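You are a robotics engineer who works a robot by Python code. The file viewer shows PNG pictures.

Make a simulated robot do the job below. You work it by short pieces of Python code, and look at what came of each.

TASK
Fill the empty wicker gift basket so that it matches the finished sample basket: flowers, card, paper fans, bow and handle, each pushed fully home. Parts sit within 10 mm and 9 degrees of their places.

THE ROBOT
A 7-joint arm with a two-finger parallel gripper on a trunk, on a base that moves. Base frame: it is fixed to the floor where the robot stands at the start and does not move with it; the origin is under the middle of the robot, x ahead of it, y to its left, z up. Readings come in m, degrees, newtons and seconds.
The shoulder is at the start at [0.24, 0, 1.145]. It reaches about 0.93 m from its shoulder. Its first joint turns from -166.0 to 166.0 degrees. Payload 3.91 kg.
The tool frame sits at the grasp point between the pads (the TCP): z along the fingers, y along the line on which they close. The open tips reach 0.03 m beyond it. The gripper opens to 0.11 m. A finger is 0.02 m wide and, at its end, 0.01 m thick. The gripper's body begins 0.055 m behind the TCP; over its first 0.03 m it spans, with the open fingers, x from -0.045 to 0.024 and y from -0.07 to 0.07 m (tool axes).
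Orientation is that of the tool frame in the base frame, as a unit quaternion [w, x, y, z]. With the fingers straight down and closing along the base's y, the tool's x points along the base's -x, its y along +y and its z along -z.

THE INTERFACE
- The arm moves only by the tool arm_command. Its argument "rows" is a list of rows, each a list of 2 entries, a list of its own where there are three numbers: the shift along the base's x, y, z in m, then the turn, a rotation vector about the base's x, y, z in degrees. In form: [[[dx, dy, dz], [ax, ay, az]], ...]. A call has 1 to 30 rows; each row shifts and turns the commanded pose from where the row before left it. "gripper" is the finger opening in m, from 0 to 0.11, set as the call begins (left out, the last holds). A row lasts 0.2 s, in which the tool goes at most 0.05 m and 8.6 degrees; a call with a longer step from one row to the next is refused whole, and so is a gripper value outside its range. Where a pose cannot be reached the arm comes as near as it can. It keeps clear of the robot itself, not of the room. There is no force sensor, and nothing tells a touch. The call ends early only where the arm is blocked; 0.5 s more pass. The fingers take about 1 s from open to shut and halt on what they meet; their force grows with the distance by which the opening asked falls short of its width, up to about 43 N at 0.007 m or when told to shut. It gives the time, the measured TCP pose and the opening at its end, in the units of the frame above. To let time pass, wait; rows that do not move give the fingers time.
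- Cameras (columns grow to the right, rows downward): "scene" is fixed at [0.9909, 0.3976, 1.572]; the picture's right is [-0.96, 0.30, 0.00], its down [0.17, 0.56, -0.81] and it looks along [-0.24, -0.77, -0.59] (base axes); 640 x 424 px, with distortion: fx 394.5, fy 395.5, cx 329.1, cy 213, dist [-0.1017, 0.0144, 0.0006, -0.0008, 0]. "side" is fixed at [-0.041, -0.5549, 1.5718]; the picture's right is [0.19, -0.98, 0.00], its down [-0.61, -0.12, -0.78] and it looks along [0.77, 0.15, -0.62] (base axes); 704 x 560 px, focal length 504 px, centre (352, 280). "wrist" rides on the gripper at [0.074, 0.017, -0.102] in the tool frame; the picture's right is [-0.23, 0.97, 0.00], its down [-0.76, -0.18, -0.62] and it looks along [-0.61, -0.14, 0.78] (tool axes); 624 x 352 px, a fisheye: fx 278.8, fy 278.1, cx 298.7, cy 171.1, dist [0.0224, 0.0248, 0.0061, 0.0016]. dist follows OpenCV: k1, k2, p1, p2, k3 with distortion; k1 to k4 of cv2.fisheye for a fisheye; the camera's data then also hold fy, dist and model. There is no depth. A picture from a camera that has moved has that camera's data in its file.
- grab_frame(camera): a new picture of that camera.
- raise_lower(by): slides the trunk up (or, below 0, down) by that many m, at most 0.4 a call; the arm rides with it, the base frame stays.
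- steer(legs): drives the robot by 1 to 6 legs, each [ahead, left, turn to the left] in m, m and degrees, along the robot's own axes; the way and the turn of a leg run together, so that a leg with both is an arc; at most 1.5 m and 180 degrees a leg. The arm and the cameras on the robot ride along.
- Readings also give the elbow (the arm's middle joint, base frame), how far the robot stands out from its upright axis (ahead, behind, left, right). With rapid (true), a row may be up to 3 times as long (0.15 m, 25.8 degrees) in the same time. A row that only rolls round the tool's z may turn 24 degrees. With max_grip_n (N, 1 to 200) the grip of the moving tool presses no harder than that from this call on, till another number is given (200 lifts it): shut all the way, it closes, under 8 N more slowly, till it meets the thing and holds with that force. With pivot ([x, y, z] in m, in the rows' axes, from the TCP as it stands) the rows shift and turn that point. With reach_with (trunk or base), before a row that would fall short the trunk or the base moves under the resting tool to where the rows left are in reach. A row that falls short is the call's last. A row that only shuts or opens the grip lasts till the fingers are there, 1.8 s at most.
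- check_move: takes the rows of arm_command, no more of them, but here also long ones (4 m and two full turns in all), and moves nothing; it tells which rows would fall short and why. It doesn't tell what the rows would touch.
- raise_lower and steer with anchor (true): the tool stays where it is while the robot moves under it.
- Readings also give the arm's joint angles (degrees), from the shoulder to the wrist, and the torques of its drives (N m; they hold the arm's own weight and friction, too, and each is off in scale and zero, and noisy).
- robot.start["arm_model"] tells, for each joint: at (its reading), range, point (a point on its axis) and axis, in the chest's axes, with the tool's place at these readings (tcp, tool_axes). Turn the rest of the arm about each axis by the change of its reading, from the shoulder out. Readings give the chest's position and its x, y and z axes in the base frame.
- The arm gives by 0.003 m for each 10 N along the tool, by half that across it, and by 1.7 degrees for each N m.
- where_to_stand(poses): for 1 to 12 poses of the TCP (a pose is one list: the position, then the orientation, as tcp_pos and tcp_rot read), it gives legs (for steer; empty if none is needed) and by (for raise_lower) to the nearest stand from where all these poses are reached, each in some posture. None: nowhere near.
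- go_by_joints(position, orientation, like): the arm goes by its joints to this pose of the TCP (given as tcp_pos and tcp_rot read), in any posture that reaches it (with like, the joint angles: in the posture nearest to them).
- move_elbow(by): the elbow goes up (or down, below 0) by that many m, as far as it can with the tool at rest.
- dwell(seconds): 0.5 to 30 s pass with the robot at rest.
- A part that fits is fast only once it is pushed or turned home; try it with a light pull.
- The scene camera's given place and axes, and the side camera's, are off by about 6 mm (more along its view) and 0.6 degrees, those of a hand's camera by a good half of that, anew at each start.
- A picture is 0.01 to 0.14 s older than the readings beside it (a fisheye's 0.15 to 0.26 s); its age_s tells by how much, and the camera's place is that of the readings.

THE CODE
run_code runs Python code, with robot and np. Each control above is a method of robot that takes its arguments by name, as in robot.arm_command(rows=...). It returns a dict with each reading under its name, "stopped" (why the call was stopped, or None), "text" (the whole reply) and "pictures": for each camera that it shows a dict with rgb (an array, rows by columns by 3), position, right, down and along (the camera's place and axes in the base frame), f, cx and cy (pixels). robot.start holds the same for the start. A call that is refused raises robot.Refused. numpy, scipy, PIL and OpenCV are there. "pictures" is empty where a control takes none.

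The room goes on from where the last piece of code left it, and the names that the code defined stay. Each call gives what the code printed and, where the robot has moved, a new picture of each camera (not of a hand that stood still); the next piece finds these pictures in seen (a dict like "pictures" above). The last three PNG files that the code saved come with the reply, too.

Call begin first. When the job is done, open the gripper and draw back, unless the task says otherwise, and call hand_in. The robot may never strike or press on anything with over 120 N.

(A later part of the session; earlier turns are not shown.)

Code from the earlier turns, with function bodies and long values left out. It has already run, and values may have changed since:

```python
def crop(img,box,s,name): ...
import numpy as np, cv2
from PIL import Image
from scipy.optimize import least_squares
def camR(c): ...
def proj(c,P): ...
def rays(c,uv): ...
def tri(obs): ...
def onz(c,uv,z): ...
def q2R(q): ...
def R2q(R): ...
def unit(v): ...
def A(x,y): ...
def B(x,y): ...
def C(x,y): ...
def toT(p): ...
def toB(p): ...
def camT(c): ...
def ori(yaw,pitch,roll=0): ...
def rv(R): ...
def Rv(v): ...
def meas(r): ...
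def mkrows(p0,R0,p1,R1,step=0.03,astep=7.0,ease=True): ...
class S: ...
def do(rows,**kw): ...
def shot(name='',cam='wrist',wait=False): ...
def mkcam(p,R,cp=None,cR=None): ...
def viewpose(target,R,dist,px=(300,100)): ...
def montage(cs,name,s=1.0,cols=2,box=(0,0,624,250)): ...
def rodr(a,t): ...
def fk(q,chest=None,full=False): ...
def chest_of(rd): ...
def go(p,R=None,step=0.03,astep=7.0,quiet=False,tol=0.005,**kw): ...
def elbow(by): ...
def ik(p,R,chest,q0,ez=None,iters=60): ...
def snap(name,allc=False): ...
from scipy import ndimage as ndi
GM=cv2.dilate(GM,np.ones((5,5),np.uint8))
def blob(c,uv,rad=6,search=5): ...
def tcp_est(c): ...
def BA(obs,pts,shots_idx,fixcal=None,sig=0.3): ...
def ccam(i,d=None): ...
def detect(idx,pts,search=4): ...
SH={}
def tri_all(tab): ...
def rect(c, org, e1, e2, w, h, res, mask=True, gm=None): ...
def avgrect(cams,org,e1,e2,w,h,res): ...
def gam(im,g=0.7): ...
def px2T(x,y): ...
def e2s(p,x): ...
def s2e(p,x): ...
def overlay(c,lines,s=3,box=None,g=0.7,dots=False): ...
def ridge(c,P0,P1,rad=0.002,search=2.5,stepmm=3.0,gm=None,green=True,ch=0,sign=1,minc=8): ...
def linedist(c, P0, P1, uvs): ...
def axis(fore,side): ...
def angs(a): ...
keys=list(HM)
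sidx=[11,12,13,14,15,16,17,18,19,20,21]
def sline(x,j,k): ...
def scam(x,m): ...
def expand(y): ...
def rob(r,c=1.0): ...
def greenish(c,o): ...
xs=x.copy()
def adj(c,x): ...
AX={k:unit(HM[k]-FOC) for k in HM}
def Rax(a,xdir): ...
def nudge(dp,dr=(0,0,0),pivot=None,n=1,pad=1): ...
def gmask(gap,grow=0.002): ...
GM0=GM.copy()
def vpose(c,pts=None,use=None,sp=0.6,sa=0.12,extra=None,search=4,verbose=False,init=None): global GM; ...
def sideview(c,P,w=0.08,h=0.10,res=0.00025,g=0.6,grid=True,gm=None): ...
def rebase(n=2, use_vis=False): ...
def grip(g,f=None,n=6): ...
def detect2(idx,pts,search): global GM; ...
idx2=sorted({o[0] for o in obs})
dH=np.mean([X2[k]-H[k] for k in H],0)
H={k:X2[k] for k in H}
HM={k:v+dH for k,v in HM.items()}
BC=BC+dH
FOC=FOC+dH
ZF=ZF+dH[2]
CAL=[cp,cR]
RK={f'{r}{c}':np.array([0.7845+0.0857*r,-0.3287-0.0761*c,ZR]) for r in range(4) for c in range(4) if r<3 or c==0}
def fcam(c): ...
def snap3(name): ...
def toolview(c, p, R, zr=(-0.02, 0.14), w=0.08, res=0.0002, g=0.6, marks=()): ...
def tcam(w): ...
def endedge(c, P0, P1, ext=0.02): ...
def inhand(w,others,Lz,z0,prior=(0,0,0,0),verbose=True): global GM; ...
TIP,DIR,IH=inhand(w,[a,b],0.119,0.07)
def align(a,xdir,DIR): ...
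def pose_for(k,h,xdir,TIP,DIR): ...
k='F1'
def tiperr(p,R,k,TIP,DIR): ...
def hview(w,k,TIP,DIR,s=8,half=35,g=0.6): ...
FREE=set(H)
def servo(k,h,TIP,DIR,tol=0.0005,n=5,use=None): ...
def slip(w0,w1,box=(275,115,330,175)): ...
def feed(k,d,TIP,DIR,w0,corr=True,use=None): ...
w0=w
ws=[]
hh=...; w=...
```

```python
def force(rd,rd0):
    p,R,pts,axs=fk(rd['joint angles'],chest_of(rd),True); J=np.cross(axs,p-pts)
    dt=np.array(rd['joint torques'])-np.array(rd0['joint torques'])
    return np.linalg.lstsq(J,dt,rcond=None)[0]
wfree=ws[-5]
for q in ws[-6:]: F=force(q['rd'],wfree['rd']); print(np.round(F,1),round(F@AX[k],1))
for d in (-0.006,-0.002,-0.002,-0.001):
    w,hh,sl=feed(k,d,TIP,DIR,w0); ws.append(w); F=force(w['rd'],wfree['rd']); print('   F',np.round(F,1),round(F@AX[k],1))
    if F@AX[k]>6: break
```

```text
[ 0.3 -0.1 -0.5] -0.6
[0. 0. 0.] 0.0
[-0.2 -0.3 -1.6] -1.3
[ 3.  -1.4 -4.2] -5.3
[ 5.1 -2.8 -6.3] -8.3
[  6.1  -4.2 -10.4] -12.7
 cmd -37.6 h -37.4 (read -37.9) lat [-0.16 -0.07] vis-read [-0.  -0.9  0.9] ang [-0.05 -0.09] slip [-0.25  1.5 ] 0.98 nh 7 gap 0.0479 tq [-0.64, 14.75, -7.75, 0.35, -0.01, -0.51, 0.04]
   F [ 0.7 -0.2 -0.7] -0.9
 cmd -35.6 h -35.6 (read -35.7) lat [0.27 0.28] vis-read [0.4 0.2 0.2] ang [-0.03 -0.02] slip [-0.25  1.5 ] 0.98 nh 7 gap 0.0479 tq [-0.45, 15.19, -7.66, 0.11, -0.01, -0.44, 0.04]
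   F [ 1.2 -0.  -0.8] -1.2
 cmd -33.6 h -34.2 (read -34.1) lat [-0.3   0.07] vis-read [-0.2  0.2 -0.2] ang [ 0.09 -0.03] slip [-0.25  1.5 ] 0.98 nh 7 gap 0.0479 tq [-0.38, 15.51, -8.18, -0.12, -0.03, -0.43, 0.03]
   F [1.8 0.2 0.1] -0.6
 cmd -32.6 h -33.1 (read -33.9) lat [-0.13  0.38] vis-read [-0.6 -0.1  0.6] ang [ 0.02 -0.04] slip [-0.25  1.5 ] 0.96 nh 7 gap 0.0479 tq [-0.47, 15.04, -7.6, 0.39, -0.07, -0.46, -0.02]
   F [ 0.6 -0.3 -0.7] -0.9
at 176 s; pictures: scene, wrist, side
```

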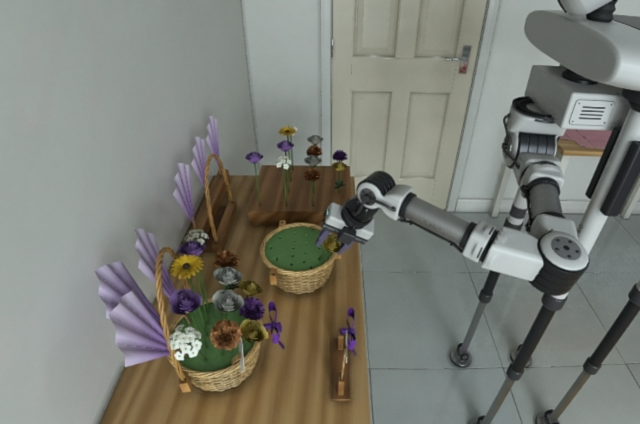

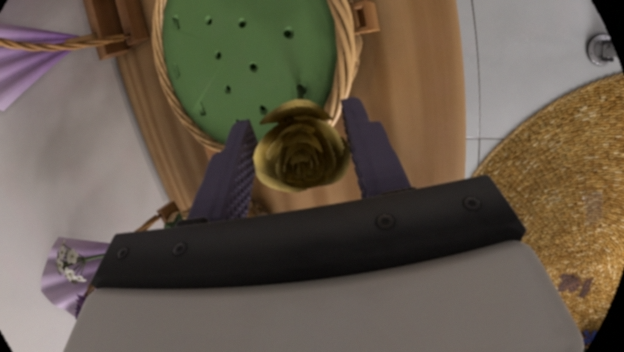

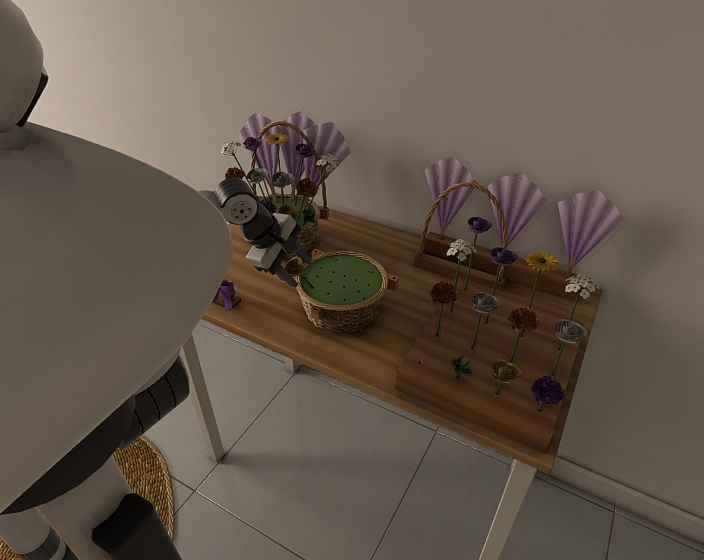

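```python
def darkspot(c,P,rad=3):
    uv=proj(c,P)[0]; x,y=np.round(uv).astype(int); g=ndi.gaussian_filter(c['rgb'][...,0].astype(float),0.8)
    sub=g[y-rad:y+rad+1,x-rad:x+rad+1]; w=np.clip(np.median(sub)-sub,0,None)**2; cy,cx=ndi.center_of_mass(w); return np.array([x-rad+cx,y-rad+cy])
# sample pose again with the new calibration
for i in sidx:
    if i not in idx2: S.shots[i].pop('ref',None)
pri={i:tcp_est(S.shots[i]) for i in sidx}
x=xs.copy(); x[29:]=0
for j,k_ in enumerate(keys): x[3+2*j:5+2*j]=angs(AX[k_])
x0_=x.copy()
for it,srch in enumerate((2.5,1.3)):
    ob={}
    for m in range(len(sidx)):
        c=scam(x,m)
        for j,k_ in enumerate(keys):
            o=greenish(c,ridge(c,*sline(x,j,k_),search=srch,stepmm=2,green=False))
            if len(o)>=4: ob[m,j]=np.array([a[1] for a in o])
    def f(x):
        cams=[scam(x,m) for m in range(len(sidx))]; d=x[29:].reshape(-1,6); Ls=[sline(x,j,k) for j,k in enumerate(keys)]
        return np.concatenate([(x[3:29]-x0_[3:29])/0.2,(d[:,:3]/0.6).ravel()*2,(d[:,3:]/0.12).ravel()*2]+[rob(linedist(cams[m],*Ls[j],u)/0.3) for (m,j),u in ob.items()])
    x=least_squares(f,x).x
SX=x[:3]; print(SX,np.round(x[3:29]-x0_[3:29],1))
for m,i in enumerate(sidx):
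    d=x[29+6*m:35+6*m]; S.shots[i]['ref']=(pri[i][0]+d[:3]*1e-3,Rv(d[3:])@pri[i][1])
def axview(c,P,a,zr,w=0.07,res=0.00025,g=0.6,label=''):
    P0=P+a*(zr[0]+zr[1])/2; e1=unit(np.cross(P0-c['position'],a))
    im,ok=rect(c,P0,e1,-a,w,zr[1]-zr[0],res); im=gam(im,g).copy()
    for zz in np.arange(np.ceil(zr[0]*100-1e-6)/100,zr[1],0.01):
        yy=int((zr[1]-zz)/res); cv2.line(im,(0,yy),(12,yy),(255,255,0),1); cv2.putText(im,'%d'%round(zz*1e3),(14,yy+4),0,0.4,(255,255,0),1); cv2.circle(im,(int(w/2/res),yy),1,(255,0,0),-1)
    d=unit(P0-c['position']); cv2.putText(im,'%s el %d'%(label,np.degrees(np.arcsin(-d@a))),(60,im.shape[0]-6),0,0.5,(255,255,0),1)
    return im
def sax(k): return e2s(HM[k],SX),Rv([0,0,SX[2]])@AX[k]
Z=np.array([0,0,1.])
row1=[axview(ccam(i),*sax(k_),zr,label='S %s %d'%(k_,i)) for k_,i,zr in (('T3',13,(0.16,0.24)),('T3',14,(0.16,0.24)),('T4',13,(0.145,0.225)),('F1',20,(0.03,0.11)),('F3',20,(0.03,0.11)))]
row2=[axview(ccam(i),RK[k_],Z,zr,label='R %s %d'%(k_,i)) for k_,i,zr in (('22',29,(0.147,0.227)),('22',22,(0.147,0.227)),('30',22,(0.132,0.212)),('00',36,(0.017,0.097)),('02',36,(0.017,0.097)))]
Image.fromarray(np.vstack([np.hstack(row1),np.hstack(row2)])).save('a.png')
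```

```text
[ 1.0569  0.1913 11.7275] [ 0.1  0.5  0.  -0.1 -0.1  0.1 -0.1  0.4 -0.3  0.1  0.4 -0.1  0.3 -0.2  0.3  0.1  0.1 -0.1  0.3  0.4  0.1  0.2  0.1 -0.3 -0.  -0.1]
Traceback (most recent call last):
  File "code45", line 37, in <module>
    Image.fromarray(np.vstack([np.hstack(row1),np.hstack(row2)])).save('a.png')
                               ~~~~~~~~~^^^^^^
ValueError: all the input array dimensions except for the concatenation axis must match exactly, but along dimension 0, the array at index 0 has size 319 and the array at index 2 has size 320
at 176 s; pictures: none, as the robot has not moved
```

```python
def tile(rows,name):
    hs=[max(i.shape[0] for i in r) for r in rows]; W=max(sum(i.shape[1] for i in r) for r in rows)
    out=np.zeros((sum(hs),W,3),np.uint8); y=0
    for r,h in zip(rows,hs):
        x=0
        for i in r: out[y:y+i.shape[0],x:x+i.shape[1]]=i; x+=i.shape[1]
        y+=h
    Image.fromarray(out).save(name)
tile([row1,row2],'a.png')
o=[(ccam(i),darkspot(ccam(i),SH['T3']+dH)) for i in (11,12,13,14)]; print(o[0][1],o[1][1],o[2][1],o[3][1]); P,r_=tri(o); print(s2e(P,SX)-HM['T3'],r_)
o=[(ccam(29),darkspot(ccam(29),[*RK['22'][:2],1.025]))]; print(o[0][1]); c=ccam(29)
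d=rays(c,o[0][1])[0]; t=(RK['22'][:2]-c['position'][:2])@d[:2]/(d[:2]@d[:2]); print(c['position']+d*t-RK['22'])
```

```text
[114.4181  21.8568] [263.1915   8.6918] [272.6917  29.5822] [289.9421  16.1246]
[-0.0019 -0.0003  0.2031] [ 0.1543  0.3162 -0.0726 -0.1224  0.2217  0.097  -0.2419 -0.2607]
[235.6495  22.1929]
[-0.      0.0004  0.1898]
at 176 s; pictures: a.png
```

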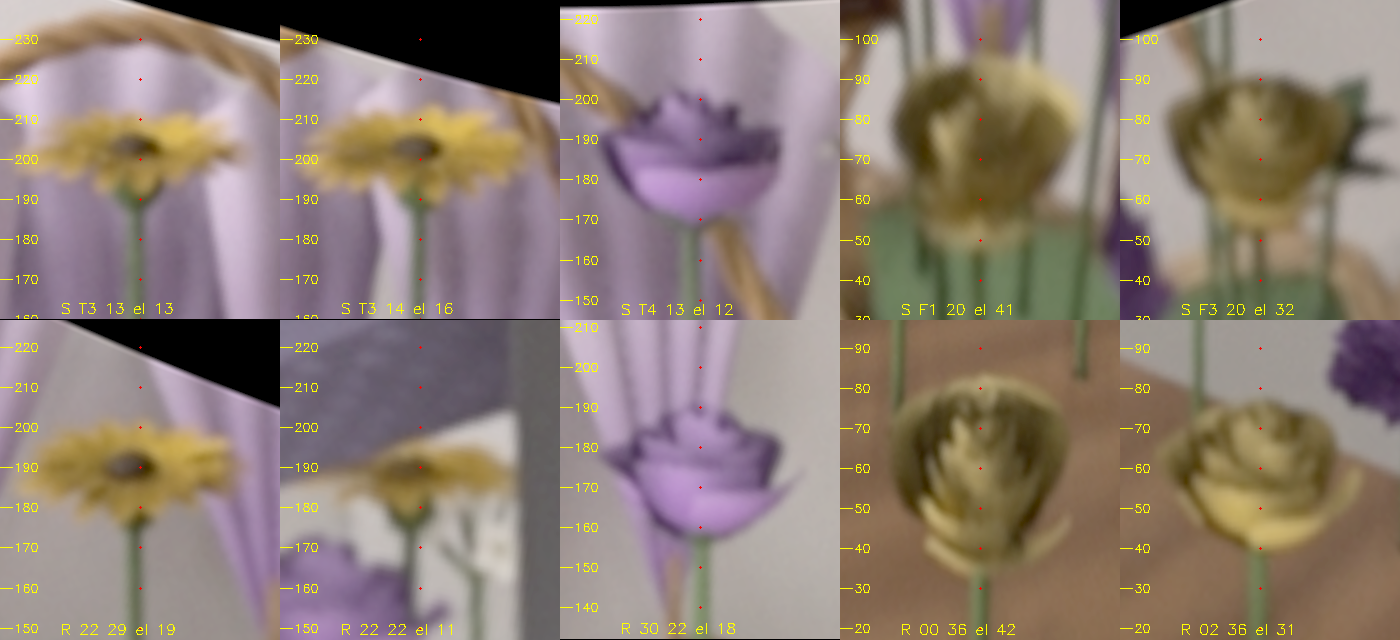

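```python
grip(0.0,22,n=3)
for d in (0.004,0.003,0.003,0.003,-0.005,-0.002,-0.001,-0.001,-0.001,-0.001,-0.001):
    w,hh,sl=feed(k,d,TIP,DIR,w0); ws.append(w); F=force(w['rd'],wfree['rd']); print('   F',np.round(F,1),round(F@AX[k],1))
    if F@AX[k]>5: break
```

```text
gap 0.0475 tcp [ 1.4 -0.1 -0.7]
 cmd -36.6 h -36.0 (read -36.4) lat [0.04 0.18] vis-read [ 0.3 -0.4  0.7] ang [ 0.   -0.08] slip [-0.25  1.5 ] 0.98 nh 7 gap 0.0475 tq [-0.51, 15.46, -7.75, 0.51, -0.06, -0.45, -0.04]
   F [ 0.  -0.2  0.1] 0.0
 cmd -39.6 h -37.5 (read -38.8) lat [-0.72  0.1 ] vis-read [-0.6 -0.4  1.3] ang [-0.1   0.09] slip [-0.25  1.5 ] 0.98 nh 7 gap 0.0475 tq [0.16, 14.34, -6.33, -0.13, -0.15, -0.59, -0.02]
   F [ 3.1 -1.  -4.4] -5.4
 cmd -42.6 h -37.5 (read -38.2) lat [-0.63  0.04] vis-read [-0.8  0.1  0.4] ang [-0.02  0.29] slip [-0.25  1.5 ] 0.98 nh 7 gap 0.0475 tq [1.53, 13.35, -5.05, -0.01, -0.12, -0.79, -0.04]
   F [ 5.7 -3.1 -8. ] -10.2
 cmd -45.6 h -37.8 (read -38.7) lat [-1.36  0.03] vis-read [-0.3  1.1  0.7] ang [-0.17  0.31] slip [-0.25  1.75] 0.98 nh 7 gap 0.0475 tq [1.98, 12.52, -3.27, -0.17, -0.13, -0.67, -0.02]
   F [  6.8  -3.8 -12.1] -14.4
 cmd -40.6 h -37.6 (read -38.4) lat [-0.56 -0.09] vis-read [-1.1  0.4  0.3] ang [0.14 0.18] slip [-0.25  1.5 ] 0.98 nh 7 gap 0.0475 tq [0.97, 13.78, -6.26, 0.15, 0.0, -0.88, 0.07]
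   F [ 4.7 -2.4 -5.1] -7.0
 cmd -38.6 h -37.6 (read -38.5) lat [ 0.97 -0.19] vis-read [-1.  -0.1  0.5] ang [-0.14  0.18] slip [-0.25  1.25] 0.98 nh 7 gap 0.0475 tq [0.09, 13.81, -6.88, 0.75, -0.28, -0.61, 0.08]
   F [ 1.2 -1.8 -2.8] -3.4
 cmd -37.6 h -37.5 (read -37.5) lat [0.54 0.12] vis-read [-0.2 -0.5 -0. ] ang [-0.06 -0.02] slip [-0.25  1.5 ] 0.98 nh 7 gap 0.0475 tq [-0.78, 15.34, -7.97, 0.56, 0.01, -0.41, 0.01]
   F [-0.4  0.1  0.5] 0.6
 cmd -36.6 h -37.6 (read -37.4) lat [0.42 0.13] vis-read [-0.1 -0.5 -0.2] ang [-0.04 -0.  ] slip [-0.25  1.5 ] 0.98 nh 7 gap 0.0475 tq [-0.63, 15.59, -7.65, 0.0, -0.03, -0.4, -0.02]
   F [ 0.9  0.4 -0.5] -0.7
 cmd -35.6 h -36.1 (read -36.5) lat [0.76 0.38] vis-read [-0.7  0.1  0.2] ang [-0.07  0.  ] slip [-0.25  1.5 ] 0.98 nh 7 gap 0.0475 tq [-0.54, 15.42, -7.6, 0.29, -0.01, -0.45, 0.0]
   F [ 0.5  0.  -0.5] -0.6
 cmd -34.6 h -34.1 (read -33.8) lat [ 0.37 -0.11] vis-read [-0.8 -0.6 -0.5] ang [ 0.01 -0.03] slip [-0.25  1.5 ] 0.98 nh 7 gap 0.0475 tq [-0.51, 15.37, -7.65, -0.02, 0.05, -0.43, -0.01]
   F [ 1.4  0.2 -0.8] -1.2
 cmd -33.6 h -33.5 (read -34.4) lat [-0.02 -0.16] vis-read [-1.5  0.5  0.2] ang [ 0.03 -0.11] slip [-0.25  1.5 ] 0.97 nh 7 gap 0.0475 tq [-0.84, 15.64, -7.91, 0.25, 0.12, -0.53, -0.01]
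   F [0.3 0.5 0.3] 0.3
at 189 s; pictures: scene, wrist, side
```

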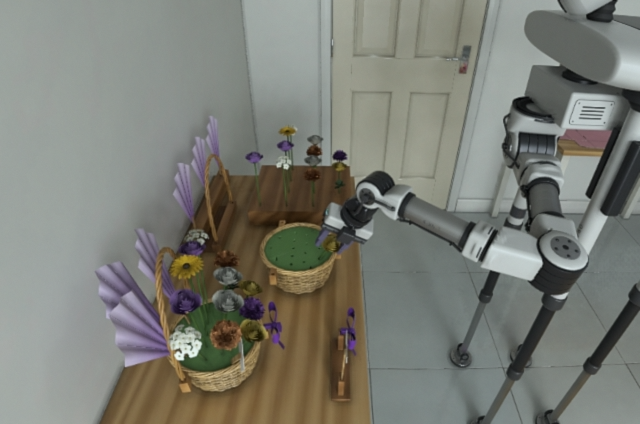

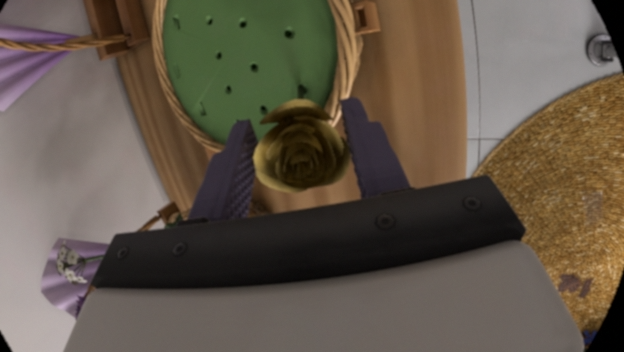

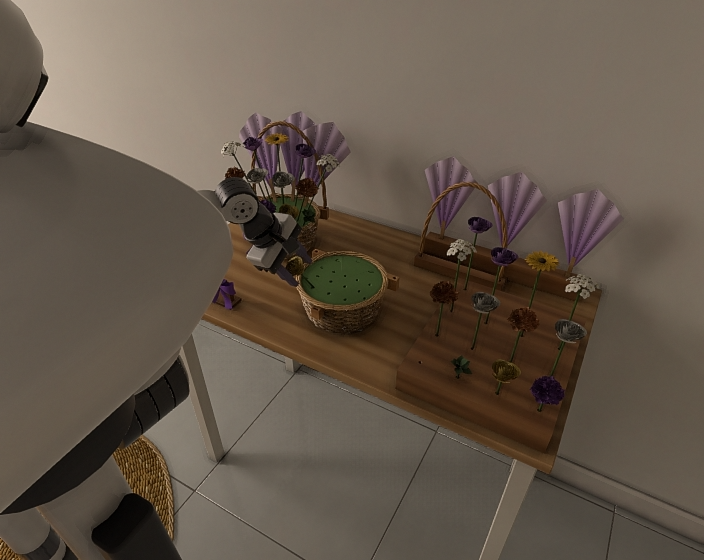

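```python
for d in (0.004,0.003,-0.002):
    w,hh,sl=feed(k,d,TIP,DIR,w0); F=force(w['rd'],wfree['rd']); print('   F',np.round(F,1),round(F@AX[k],1))
grip(0.066,n=5)
wr=snap('rel'); print(slip(w,wr)); vpose(wr,use=FREE-{k})
FREE.discard(k)
go(S.p+AX[k]*0.05,step=0.015)
wa=snap('after',True); vpose(wa,use=FREE,verbose=True)
go([0.80,-0.17,1.03],ori(0,80,90))
wb,a,b=snap3('after'); vpose(wb,use=FREE,verbose=True)
tile([[axview(c,HM[k],AX[k],(-0.01,0.11),res=0.0002) for c in (ccam(wr),ccam(wb),a,b)]],'a.png')
```

```text
cmd -37.6 h -37.0 (read -37.8) lat [-0.87  0.14] vis-read [-0.7  0.9  0.3] ang [-0.05 -0.05] slip [-0.25  1.75] 0.98 nh 7 gap 0.0475 tq [-0.6, 15.44, -7.81, -0.02, -0.02, -0.37, -0.02]
   F [ 1.1  0.4 -0.4] -0.7
 cmd -40.6 h -37.9 (read -38.7) lat [-0.62 -0.22] vis-read [-1.5 -0.4  0.2] ang [-0.18  0.13] slip [-0.25  1.75] 0.98 nh 7 gap 0.0475 tq [0.39, 14.2, -6.34, 0.38, -0.28, -0.57, -0.05]
   F [ 2.2 -1.7 -4. ] -4.8
 cmd -38.6 h -37.7 (read -38.4) lat [ 0.39 -0.06] vis-read [-1.6 -0.4  0.1] ang [-0.07  0.1 ] slip [-0.25  1.5 ] 0.98 nh 7 gap 0.0475 tq [-0.04, 14.02, -7.65, 0.54, -0.21, -0.57, 0.02]
   F [ 1.6 -1.4 -1.5] -2.3
gap 0.0664 tcp [ 0.6 -0.2  0.9]
(array([8.5 , 2.75]), 0.8565244078636169)
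at [ 0.7852 -0.0201  0.9867] err [-0.3 -1.8  0.1] [-0.09 -0.03  0.14] gap 0.0664 q [-85.7, 84.3, 83.1, 121.8, 94.3, 70.2, 58.0] elb [0.39 0.21 1.11]
holes ['T1', 'T2', 'T3', 'T4', 'M1', 'M2', 'M3', 'F2'] corr [-0.68  0.06  0.64  0.04  0.   -0.03] rms 0.1
at [ 0.8004 -0.1723  1.0285] err [ 0.4 -2.3 -1.5] [-0.2   0.1   0.11] gap 0.0664 q [-55.6, 98.8, 82.7, 115.5, 87.4, 87.6, 29.9] elb [0.56 0.12 1.2 ]
holes ['T1', 'T2', 'T5', 'M1', 'M2', 'M3', 'M4', 'F2', 'F3', 'F4'] corr [-0.1   0.33  0.05 -0.03  0.08 -0.04] rms 0.16
at 199 s; pictures: scene, wrist, side, a.png
```

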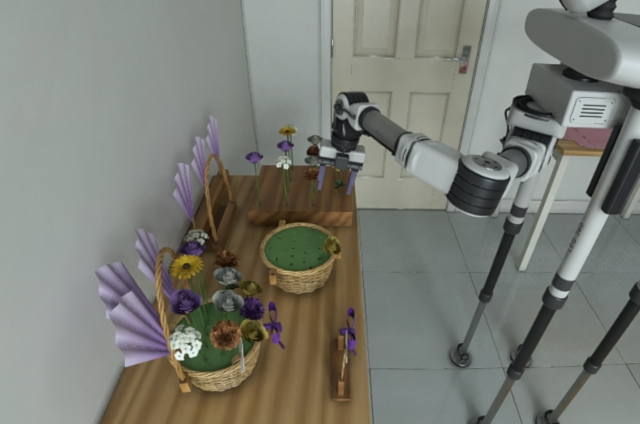

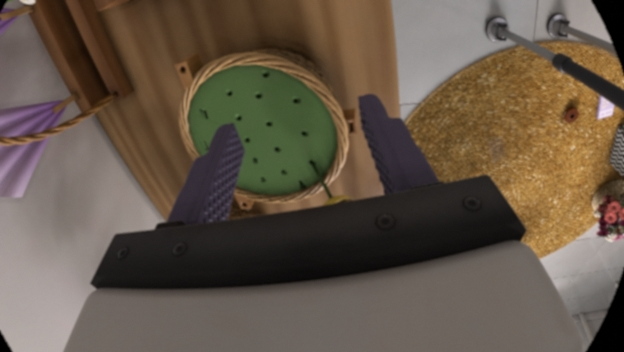

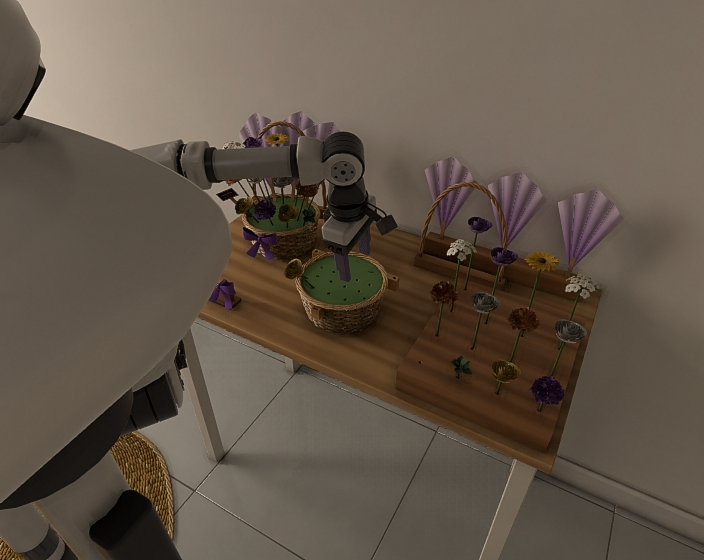

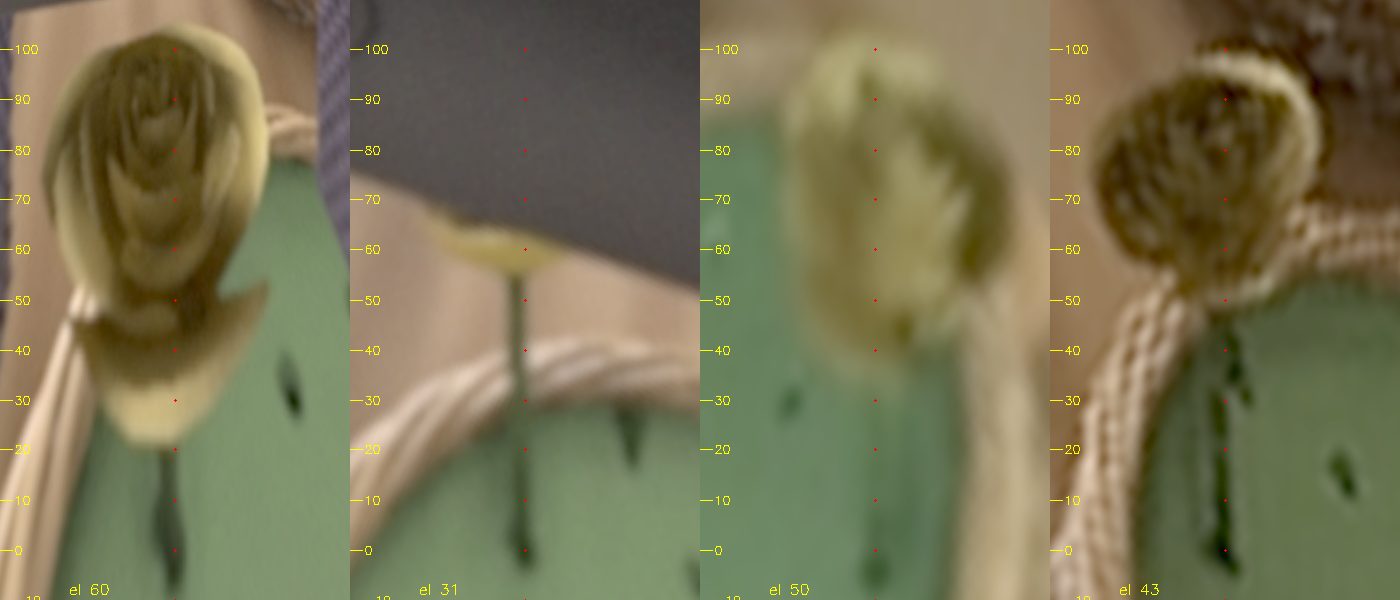

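```python
ZTIP=0.7851
def settle(tol=0.0007,n=4,tola=0.3):
    for i in range(n):
        c=shot('rb',wait=True); p,R=tcp_est(c); e=S.p-p; ea=rv(S.R@R.T)
        if np.linalg.norm(e[:2])<tol*1.3 and abs(e[2])<0.002 and np.linalg.norm(ea)<tola or i==n-1: break
        nudge(e*0.75,ea*0.7*(np.linalg.norm(ea)>0.2))
    print(' settled',np.round(-e*1e3,1),np.round(-ea,2),i)
    return c
def pick(rk,zg,roll=180,open_=0.068,f=20,zsafe=1.04,off=(0,0)):
    P=RK[rk][:2]+np.array(off)
    go([P[0],P[1],max(zsafe,zg+0.06)],ori(0,90,roll),gripper=open_,quiet=True,tol=0.007)
    go([P[0],P[1],zg+0.055],step=0.02,quiet=True,tol=0.007); settle(0.001,2)
    go([P[0],P[1],zg],step=0.012,quiet=True); c0=settle()
    grip(0.0,f,n=7); c1=snap('grip'); print(' head shift px',slip(c0,c1))
    zt=(tcp_est(c0)[0][2]+tcp_est(c1)[0][2]+c0['rd']['tcp_pos'][2]*0)/2
    return c0,c1,zt-ZTIP
def lift(h=0.075):
    go(S.p+[0,0,0.02],step=0.007,quiet=True); go(S.p+[0,0,h-0.02],step=0.015,quiet=True)
go([0.76,-0.30,1.04],ori(0,90,150),tol=0.007)
c0,c1,Lz=pick('03',0.905); print(Lz)
montage([c0,c1],'a.png',3,cols=2,box=(200,30,420,220))
```

```text
at [ 0.7609 -0.3024  1.0396] err [ 0.9 -2.4 -0.4] [-0.    0.    0.08] gap 0.0664 q [-36.7, 99.0, 81.6, 111.1, 78.6, 94.6, 75.1] elb [0.63 0.03 1.21]
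 settled [-0.2 -0.9  0. ] [0.01 0.11 0.08] 1
 settled [ 0.3 -0.2  0.6] [0.02 0.09 0.08] 1
gap 0.0548 tcp [ 0.2 -0.3  0.8]
 head shift px (array([ 5.5 , -1.25]), 0.9408099055290222)
0.12048290499013403
at 213 s; pictures: scene, wrist, side, a.png
```

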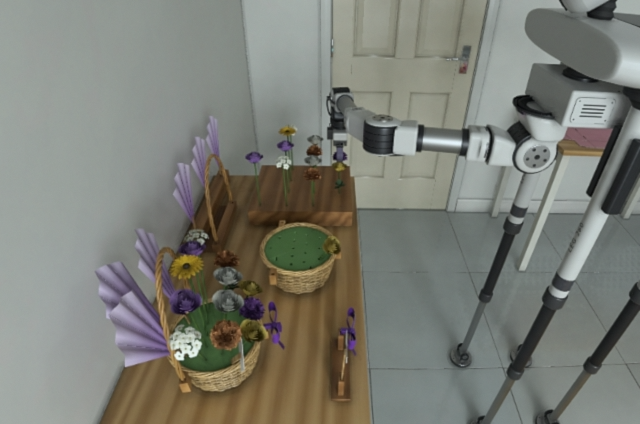

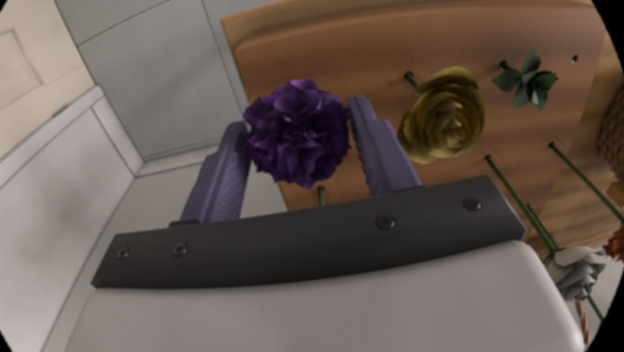

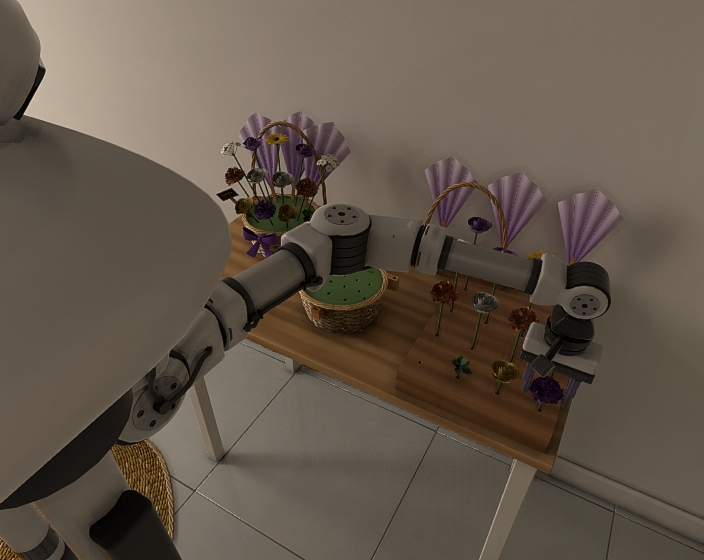

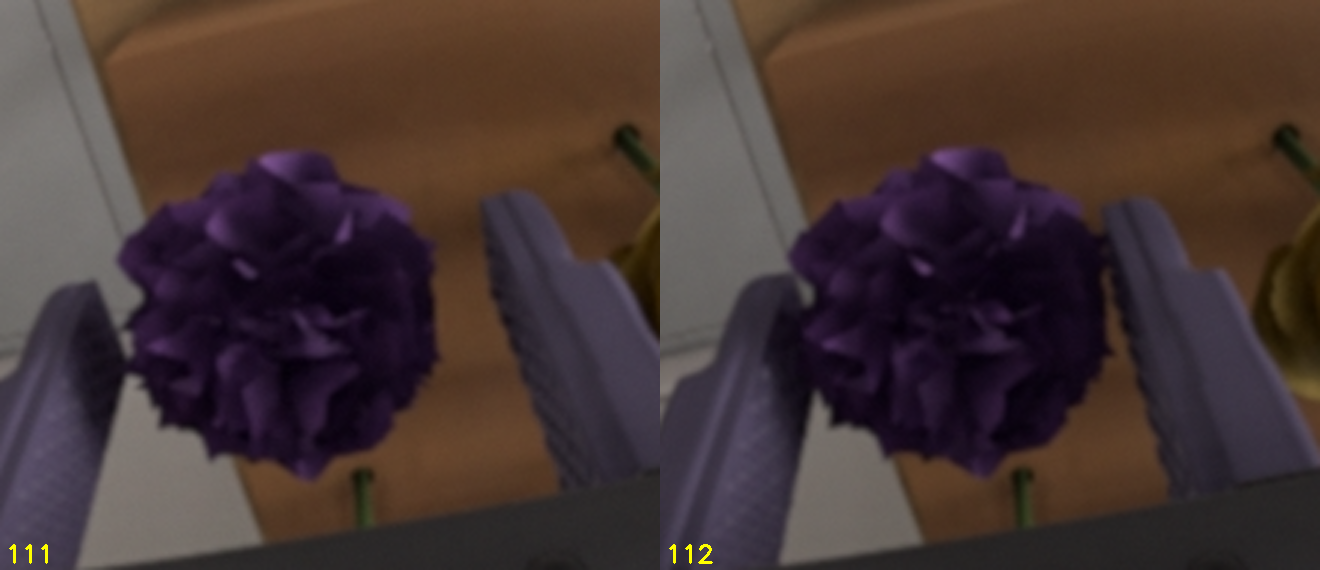

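```python
lift(0.08)
go([0.72,-0.50,1.06],step=0.03,quiet=True)
AIR=np.array([0.68,-0.30,1.06])
def air(Lz,z0,pos=AIR,roll=100):
    go(pos,ori(0,90,roll),quiet=True,tol=0.007)
    w,a,b=snap3('air'); p,R=tcp_est(w)
    T_,D_,ih=inhand(w,[a,b],Lz,z0)
    ims=[]
    for c in (ccam(w),a,b):
        ims.append(axview(c,p+R@T_,-R@D_,(-0.02,Lz+0.02),w=0.07,res=max(0.00025,(Lz+0.04)/800)))
    tile([ims],'a.png'); return T_,D_
TIP,DIR=air(Lz,0.10)
```

```text
inhand tip [  0.53  -1.06 120.48] tilt [-0.61 -1.42] head [1.6 1.4] offs [-1.   0.1] n 9 [28, 28] contrast 63 width 3.9
at 222 s; pictures: scene, wrist, side, a.png
```

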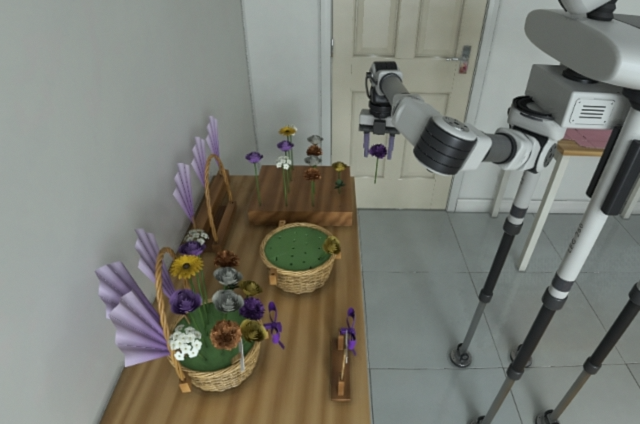

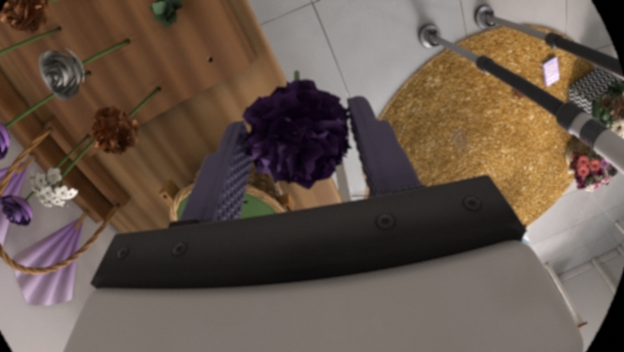

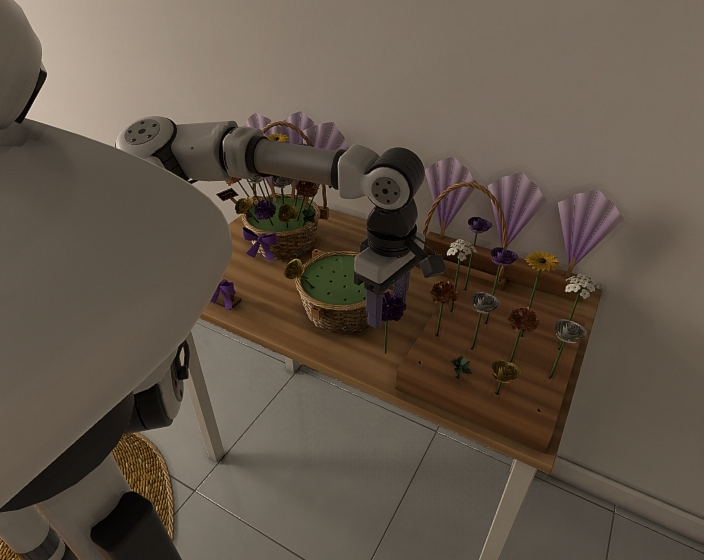

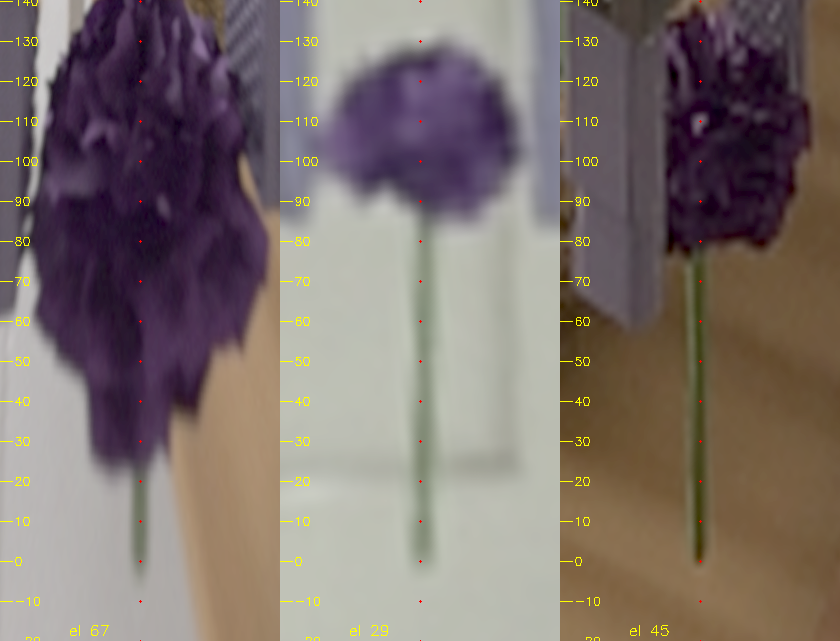

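```python
def approach(k,XD,TIP,DIR,hov=0.035,via=None):
    p_,R_=pose_for(k,hov,XD,TIP,DIR)
    if via is not None: go(via,quiet=True,tol=0.007)
    go(p_+np.array([0,0,0.02]),R_,quiet=False,tol=0.007); go(p_,R_,step=0.015,quiet=True,tol=0.007)
    w,hh,lat=servo(k,0.012,TIP,DIR,tol=0.0012,n=3)
    w,hh,lat=servo(k,0.005,TIP,DIR,n=6)
    S.hc=hh; S.lat=np.zeros(3); S.w0=w
    return w
def push(k,TIP,DIR,steps,fstop=4.5,quiet=True,ref=None):
    import io,contextlib
    for d in steps:
        with contextlib.redirect_stdout(io.StringIO()): w,hh,sl=feed(k,d,TIP,DIR,S.w0)
        F=force(w['rd'],(ref or S.w0)['rd']); p,R=w['ref']; lat=tiperr(p,R,k,TIP,DIR)[1]
        print('  cmd %.1f h %.1f F %.1f Flat'%(S.hc*1e3,hh*1e3,-F@AX[k]),np.round((F@R)[:2],1),'lat',np.round(lat@R*1e3,1)[:2],'slip',sl,'nh',w['nh'])
        if -F@AX[k]>fstop or np.abs(sl).max()>4: return w,hh,False
    return w,hh,True
k='F2'
w=approach(k,[0,-1,0],TIP,DIR); im1=hview(w,k,TIP,DIR,10,30)
w,hh,ok=push(k,TIP,DIR,(0.008,0.006,0.008,0.008,0.007,0.004))
tile([[im1,hview(w,k,TIP,DIR,10,30)]],'a.png')
```

```text
at [ 0.7743 -0.0869  1.0311] err [ 1.6 -0.2  0. ] [-0.3  -0.12  0.35] gap 0.0543 q [-75.6, 96.9, 81.1, 129.4, 98.9, 77.3, 34.2] elb [0.45 0.18 1.19]
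 h 35.0 lat [-0.47  0.39] ang [-0.2  -0.02] nh 9
 h 12.4 lat [ 0.57 -1.11] ang [-0.23 -0.06] nh 8
 h 12.5 lat [-0.03 -0.67] ang [-0.21 -0.04] nh 8
 h 12.5 lat [-0.01 -0.67] ang [-0.2  -0.04] nh 8
 h 5.1 lat [-0.25 -0.09] ang [-0.22 -0.09] nh 9
  cmd -2.9 h -2.9 F -1.5 Flat [0.2 0.1] lat [-1.  -0.2] slip [0. 0.] nh 8
  cmd -8.9 h -8.9 F -1.7 Flat [0.5 0.3] lat [-0.  -0.3] slip [0. 0.] nh 7
  cmd -16.9 h -16.4 F -1.2 Flat [0.3 1.6] lat [-0.1  0.1] slip [0. 0.] nh 7
  cmd -24.9 h -24.7 F -1.1 Flat [1.  3.6] lat [0.4 0.2] slip [0. 0.] nh 6
  cmd -31.9 h -32.4 F -2.3 Flat [0.5 4.4] lat [0.3 0.1] slip [0. 0.] nh 7
  cmd -35.9 h -35.6 F -1.2 Flat [0.5 5. ] lat [-0.2  0.3] slip [0. 0.] nh 7
at 240 s; pictures: scene, wrist, side, a.png
```

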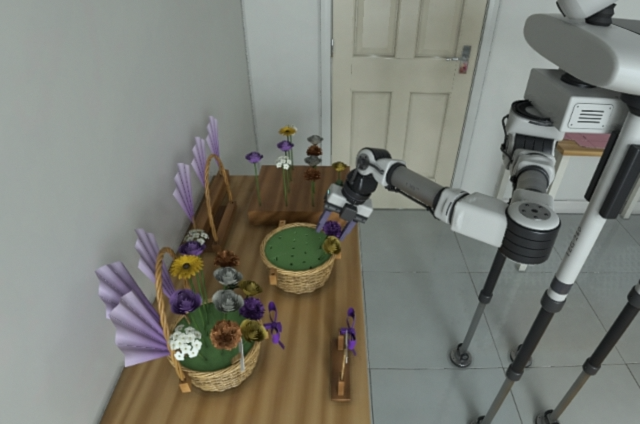

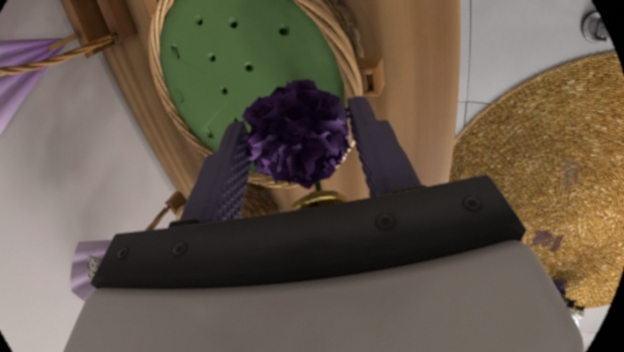

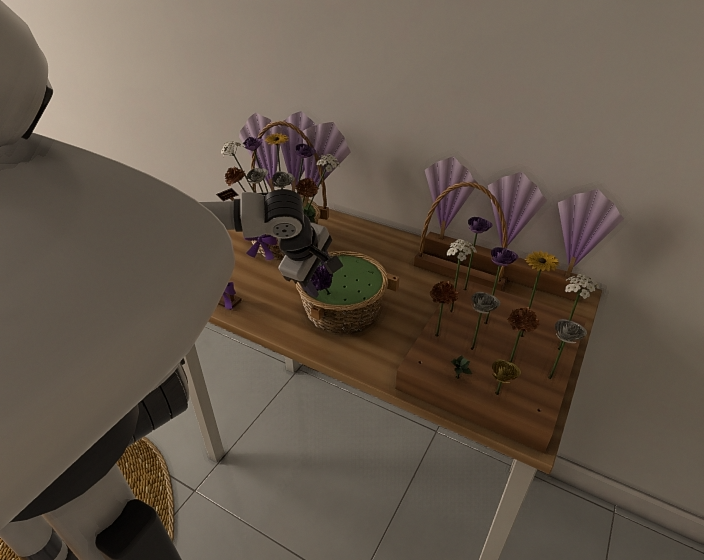

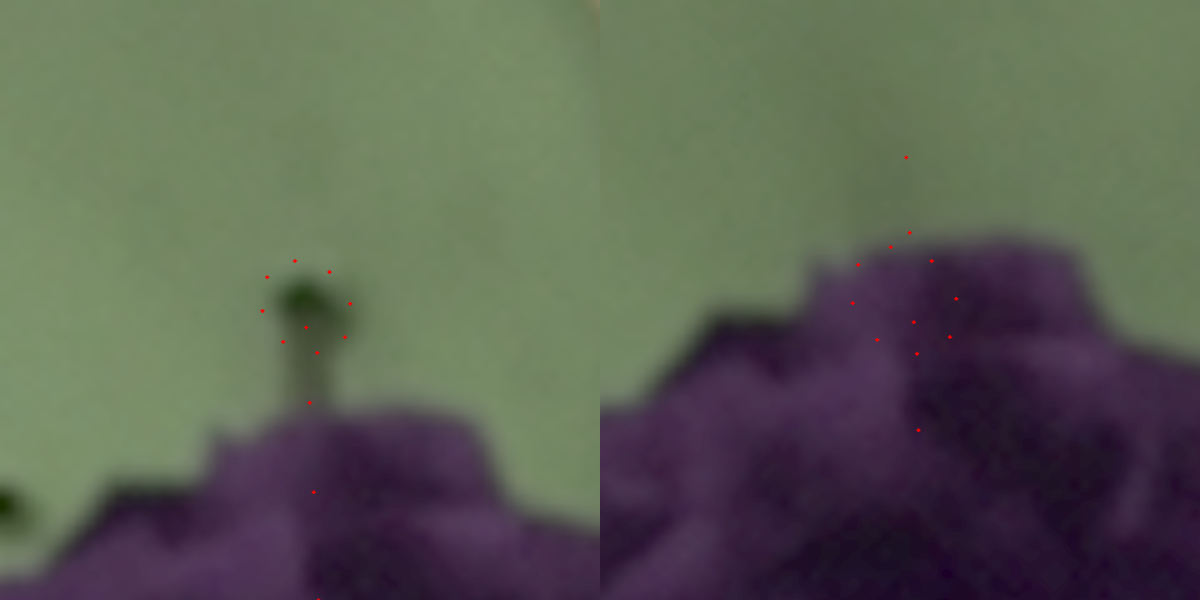

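```python
grip(0.0,35,n=3)
wref=snap('ref')
w,hh,ok=push(k,TIP,DIR,(0.003,0.003,0.003,0.003,0.003,0.003),fstop=24,ref=wref)
print('back')
w,hh,ok=push(k,TIP,DIR,(S.hc-hh+0.001,-0.0015,-0.0015,-0.0015),fstop=40,ref=wref)
```

```text
gap 0.054 tcp [ 0.5 -0.5 -0.3]
  cmd -38.9 h -36.7 F 3.3 Flat [-0.2 -0.6] lat [-0.2  0.2] slip [0.25 0.  ] nh 7
  cmd -41.9 h -37.0 F 9.0 Flat [-0.8 -0.8] lat [-0.3  0.2] slip [0.25 0.25] nh 7
  cmd -44.9 h -37.0 F 14.7 Flat [ 0.2 -3.1] lat [-0.1  0.2] slip [0.25 0.  ] nh 6
  cmd -47.9 h -37.2 F 21.4 Flat [-0.1 -2.6] lat [ 0.1 -0.1] slip [0.25 0.  ] nh 7
  cmd -50.9 h -37.3 F 25.9 Flat [-0.6 -3.4] lat [ 0.8 -0.2] slip [ 0.   -0.25] nh 7
back
  cmd -38.3 h -36.9 F -0.2 Flat [-1.2 -0.6] lat [0.5 0.1] slip [ 0.25 -0.25] nh 7
  cmd -36.8 h -36.6 F -2.2 Flat [-0.5  0.4] lat [0.1 0.2] slip [0. 0.] nh 7
  cmd -35.3 h -35.8 F -3.0 Flat [-0.2  0.5] lat [-0.   0.1] slip [0.25 0.  ] nh 7
  cmd -33.8 h -33.8 F -2.5 Flat [-1.2  0.8] lat [-0.2  0.3] slip [0.25 0.  ] nh 7
at 251 s; pictures: scene, wrist, side
```

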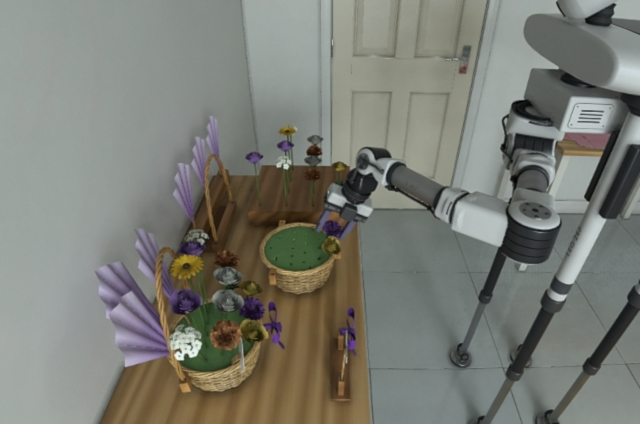

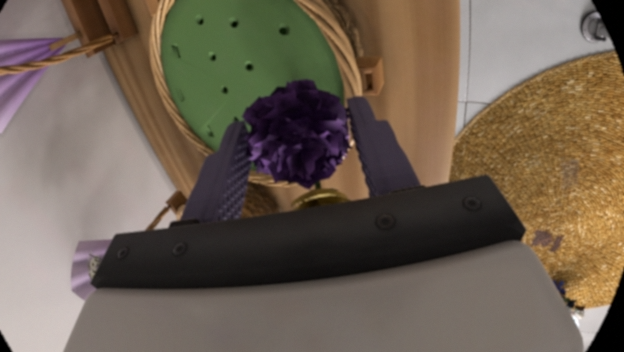

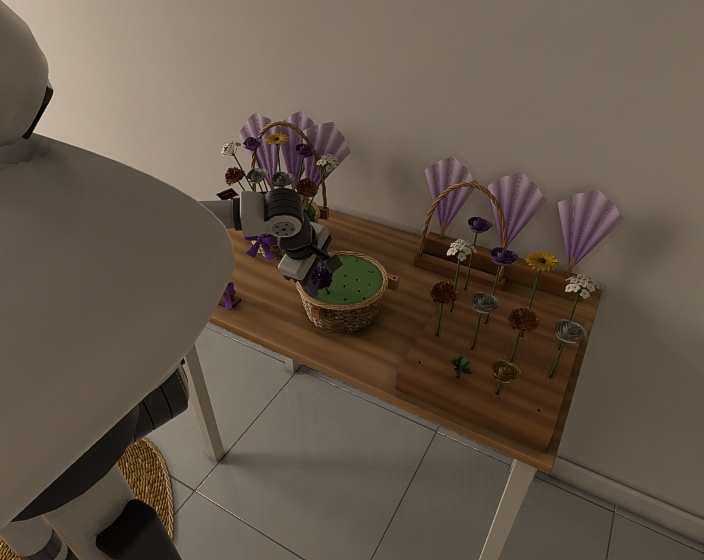

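```python
def release(k,g,back=0.055):
    grip(g,n=5); wr=snap('rel'); FREE.discard(k)
    go(S.p+AX[k]*back,step=0.012,quiet=True,tol=0.007); return wr
w,hh,ok=push(k,TIP,DIR,(0.004,0.002,-0.0015),fstop=40,ref=wref)
wr=release(k,0.070)
def basket_offset(ws,use=None):
    global GM
    data=[]
    for w in ws:
        p,R=vpose(w,use=FREE if use is None else use,sp=3,sa=0.3,search=6); cam=ccam(w); GM=gmask(w['rd']['finger_gap'])
        ob={k:blob(cam,proj(cam,H[k])[0],search=2) for k in (FREE if use is None else use)}; ob={k:v for k,v in ob.items() if v is not None}; GM=GM0
        if len(ob)>2: data.append((tcp_est(w),np.array([H[k] for k in ob]),np.array(list(ob.values()))))
    def f(x):
        r=[]
        for j,((p,R),P,uv) in enumerate(data):
            d=x[3+6*j:9+6*j]; Q=(P-BC)@Rv([0,0,x[2]]).T+BC+[x[0]*1e-3,x[1]*1e-3,0]
            r+=[d[:3]/0.55,d[3:]/0.1,rob((proj(mkcam(p+d[:3]*1e-3,Rv(d[3:])@R,*CAL),Q)-uv).ravel()/0.15,3)]
        return np.concatenate(r)
    x=least_squares(f,np.zeros(3+6*len(data))).x; return x[:3]
wa=snap('after'); 
go([0.84,-0.14,1.03],ori(0,85,90),quiet=True,tol=0.007); wb=snap('after')
go([0.86,-0.13,1.03],ori(0,90,100),quiet=True,tol=0.007); wc=snap('after')
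print(basket_offset([wr,wa,wb,wc]),[np.round(basket_offset([q]),1) for q in (wr,wa,wb,wc)])
```

```text
cmd -37.8 h -36.8 F -0.3 Flat [-0.7 -0.7] lat [-0.4  0.3] slip [0.25 0.  ] nh 7
  cmd -39.8 h -36.8 F 4.1 Flat [-0.1 -1.5] lat [-0.4  0.3] slip [0.25 0.  ] nh 7
  cmd -38.3 h -36.9 F 1.0 Flat [-0.5 -0.6] lat [-0.3  0.3] slip [0.25 0.  ] nh 7
gap 0.0702 tcp [ 2.  -0.4 -0.9]
[ 1.5723 -0.4765 -0.1091] [array([ 2.1, -0.5, -0.1]), array([ 1.1, -1.1, -0.1]), array([ 1.5, -0.1, -0.1]), array([ 1.6, -0.2, -0.1])]
at 263 s; pictures: scene, wrist, side
```

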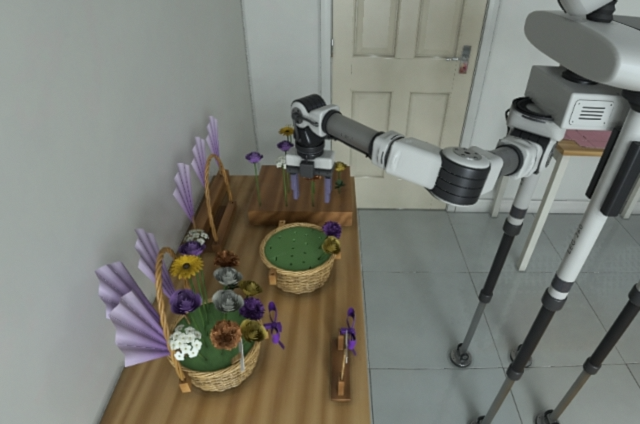

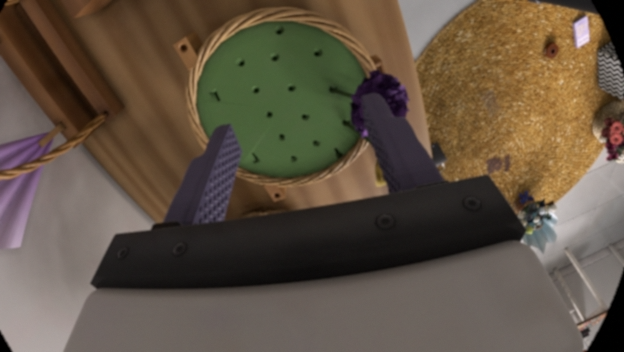

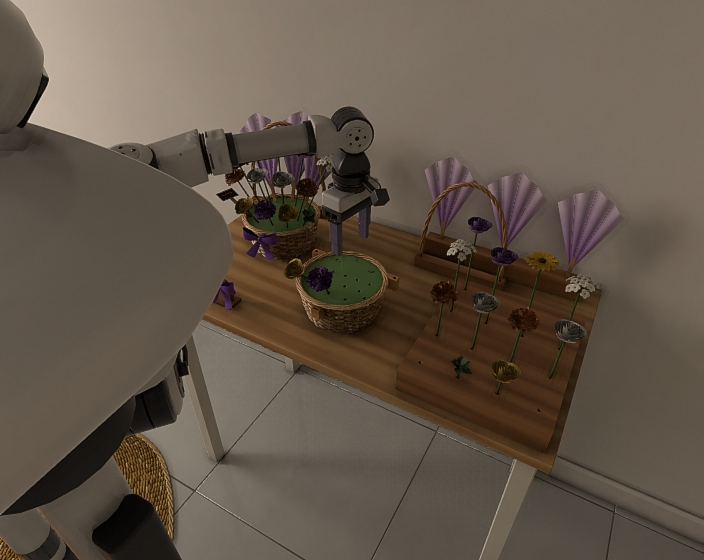

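```python
BTOT=np.zeros(3); BEXTRA={}
def move_basket(x):
    global H,HM,BC,FOC,AX,BTOT,BEXTRA
    Rz=Rv([0,0,x[2]]); t=np.array([x[0],x[1],0])*1e-3; f=lambda p:(p-BC)@Rz.T+BC+t
    H={k:f(v) for k,v in H.items()}; HM={k:f(v) for k,v in HM.items()}; BEXTRA={k:f(v) for k,v in BEXTRA.items()}; FOC=f(FOC); AX={k:Rz@v for k,v in AX.items()}; BC=BC+t; BTOT=BTOT+x
HM0=dict(HM); BC0=BC.copy(); AX0=dict(AX)
def e2s(p,x): return (np.asarray(p)-BC0)@Rv([0,0,x[2]]).T+[x[0],x[1],ZF]
def s2e(p,x): return (np.asarray(p)-[x[0],x[1],ZF])@Rv([0,0,x[2]])+BC0
def sax(k): return e2s(HM0[k],SX),Rv([0,0,SX[2]])@AX0[k]
move_basket(basket_offset([wr,wa,wb,wc]))
go([0.76,-0.30,1.04],ori(0,90,150),tol=0.007,quiet=True)
c0,c1,Lz=pick('02',0.905,open_=0.066); print(Lz)
lift(0.08); go([0.72,-0.45,1.06],quiet=True)
TIP,DIR=air(Lz,0.08)
```

```text
settled [ 0.9 -0.6  0.2] [-0.16  0.18 -0.26] 1
 settled [0.3 0.  0.4] [-0.18  0.15  0.16] 3
gap 0.0476 tcp [ 0.4 -0.4  1.2]
 head shift px (array([ 6.25, -2.  ]), 0.9413235783576965)
0.12020390816791426
inhand tip [ -1.79   0.07 120.2 ] tilt [-0.49 -1.25] head [-0.9  2.3] offs [-0.7 -0.6] n 22 [28, 28] contrast 133 width 3.8
at 287 s; pictures: scene, wrist, side, a.png
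```

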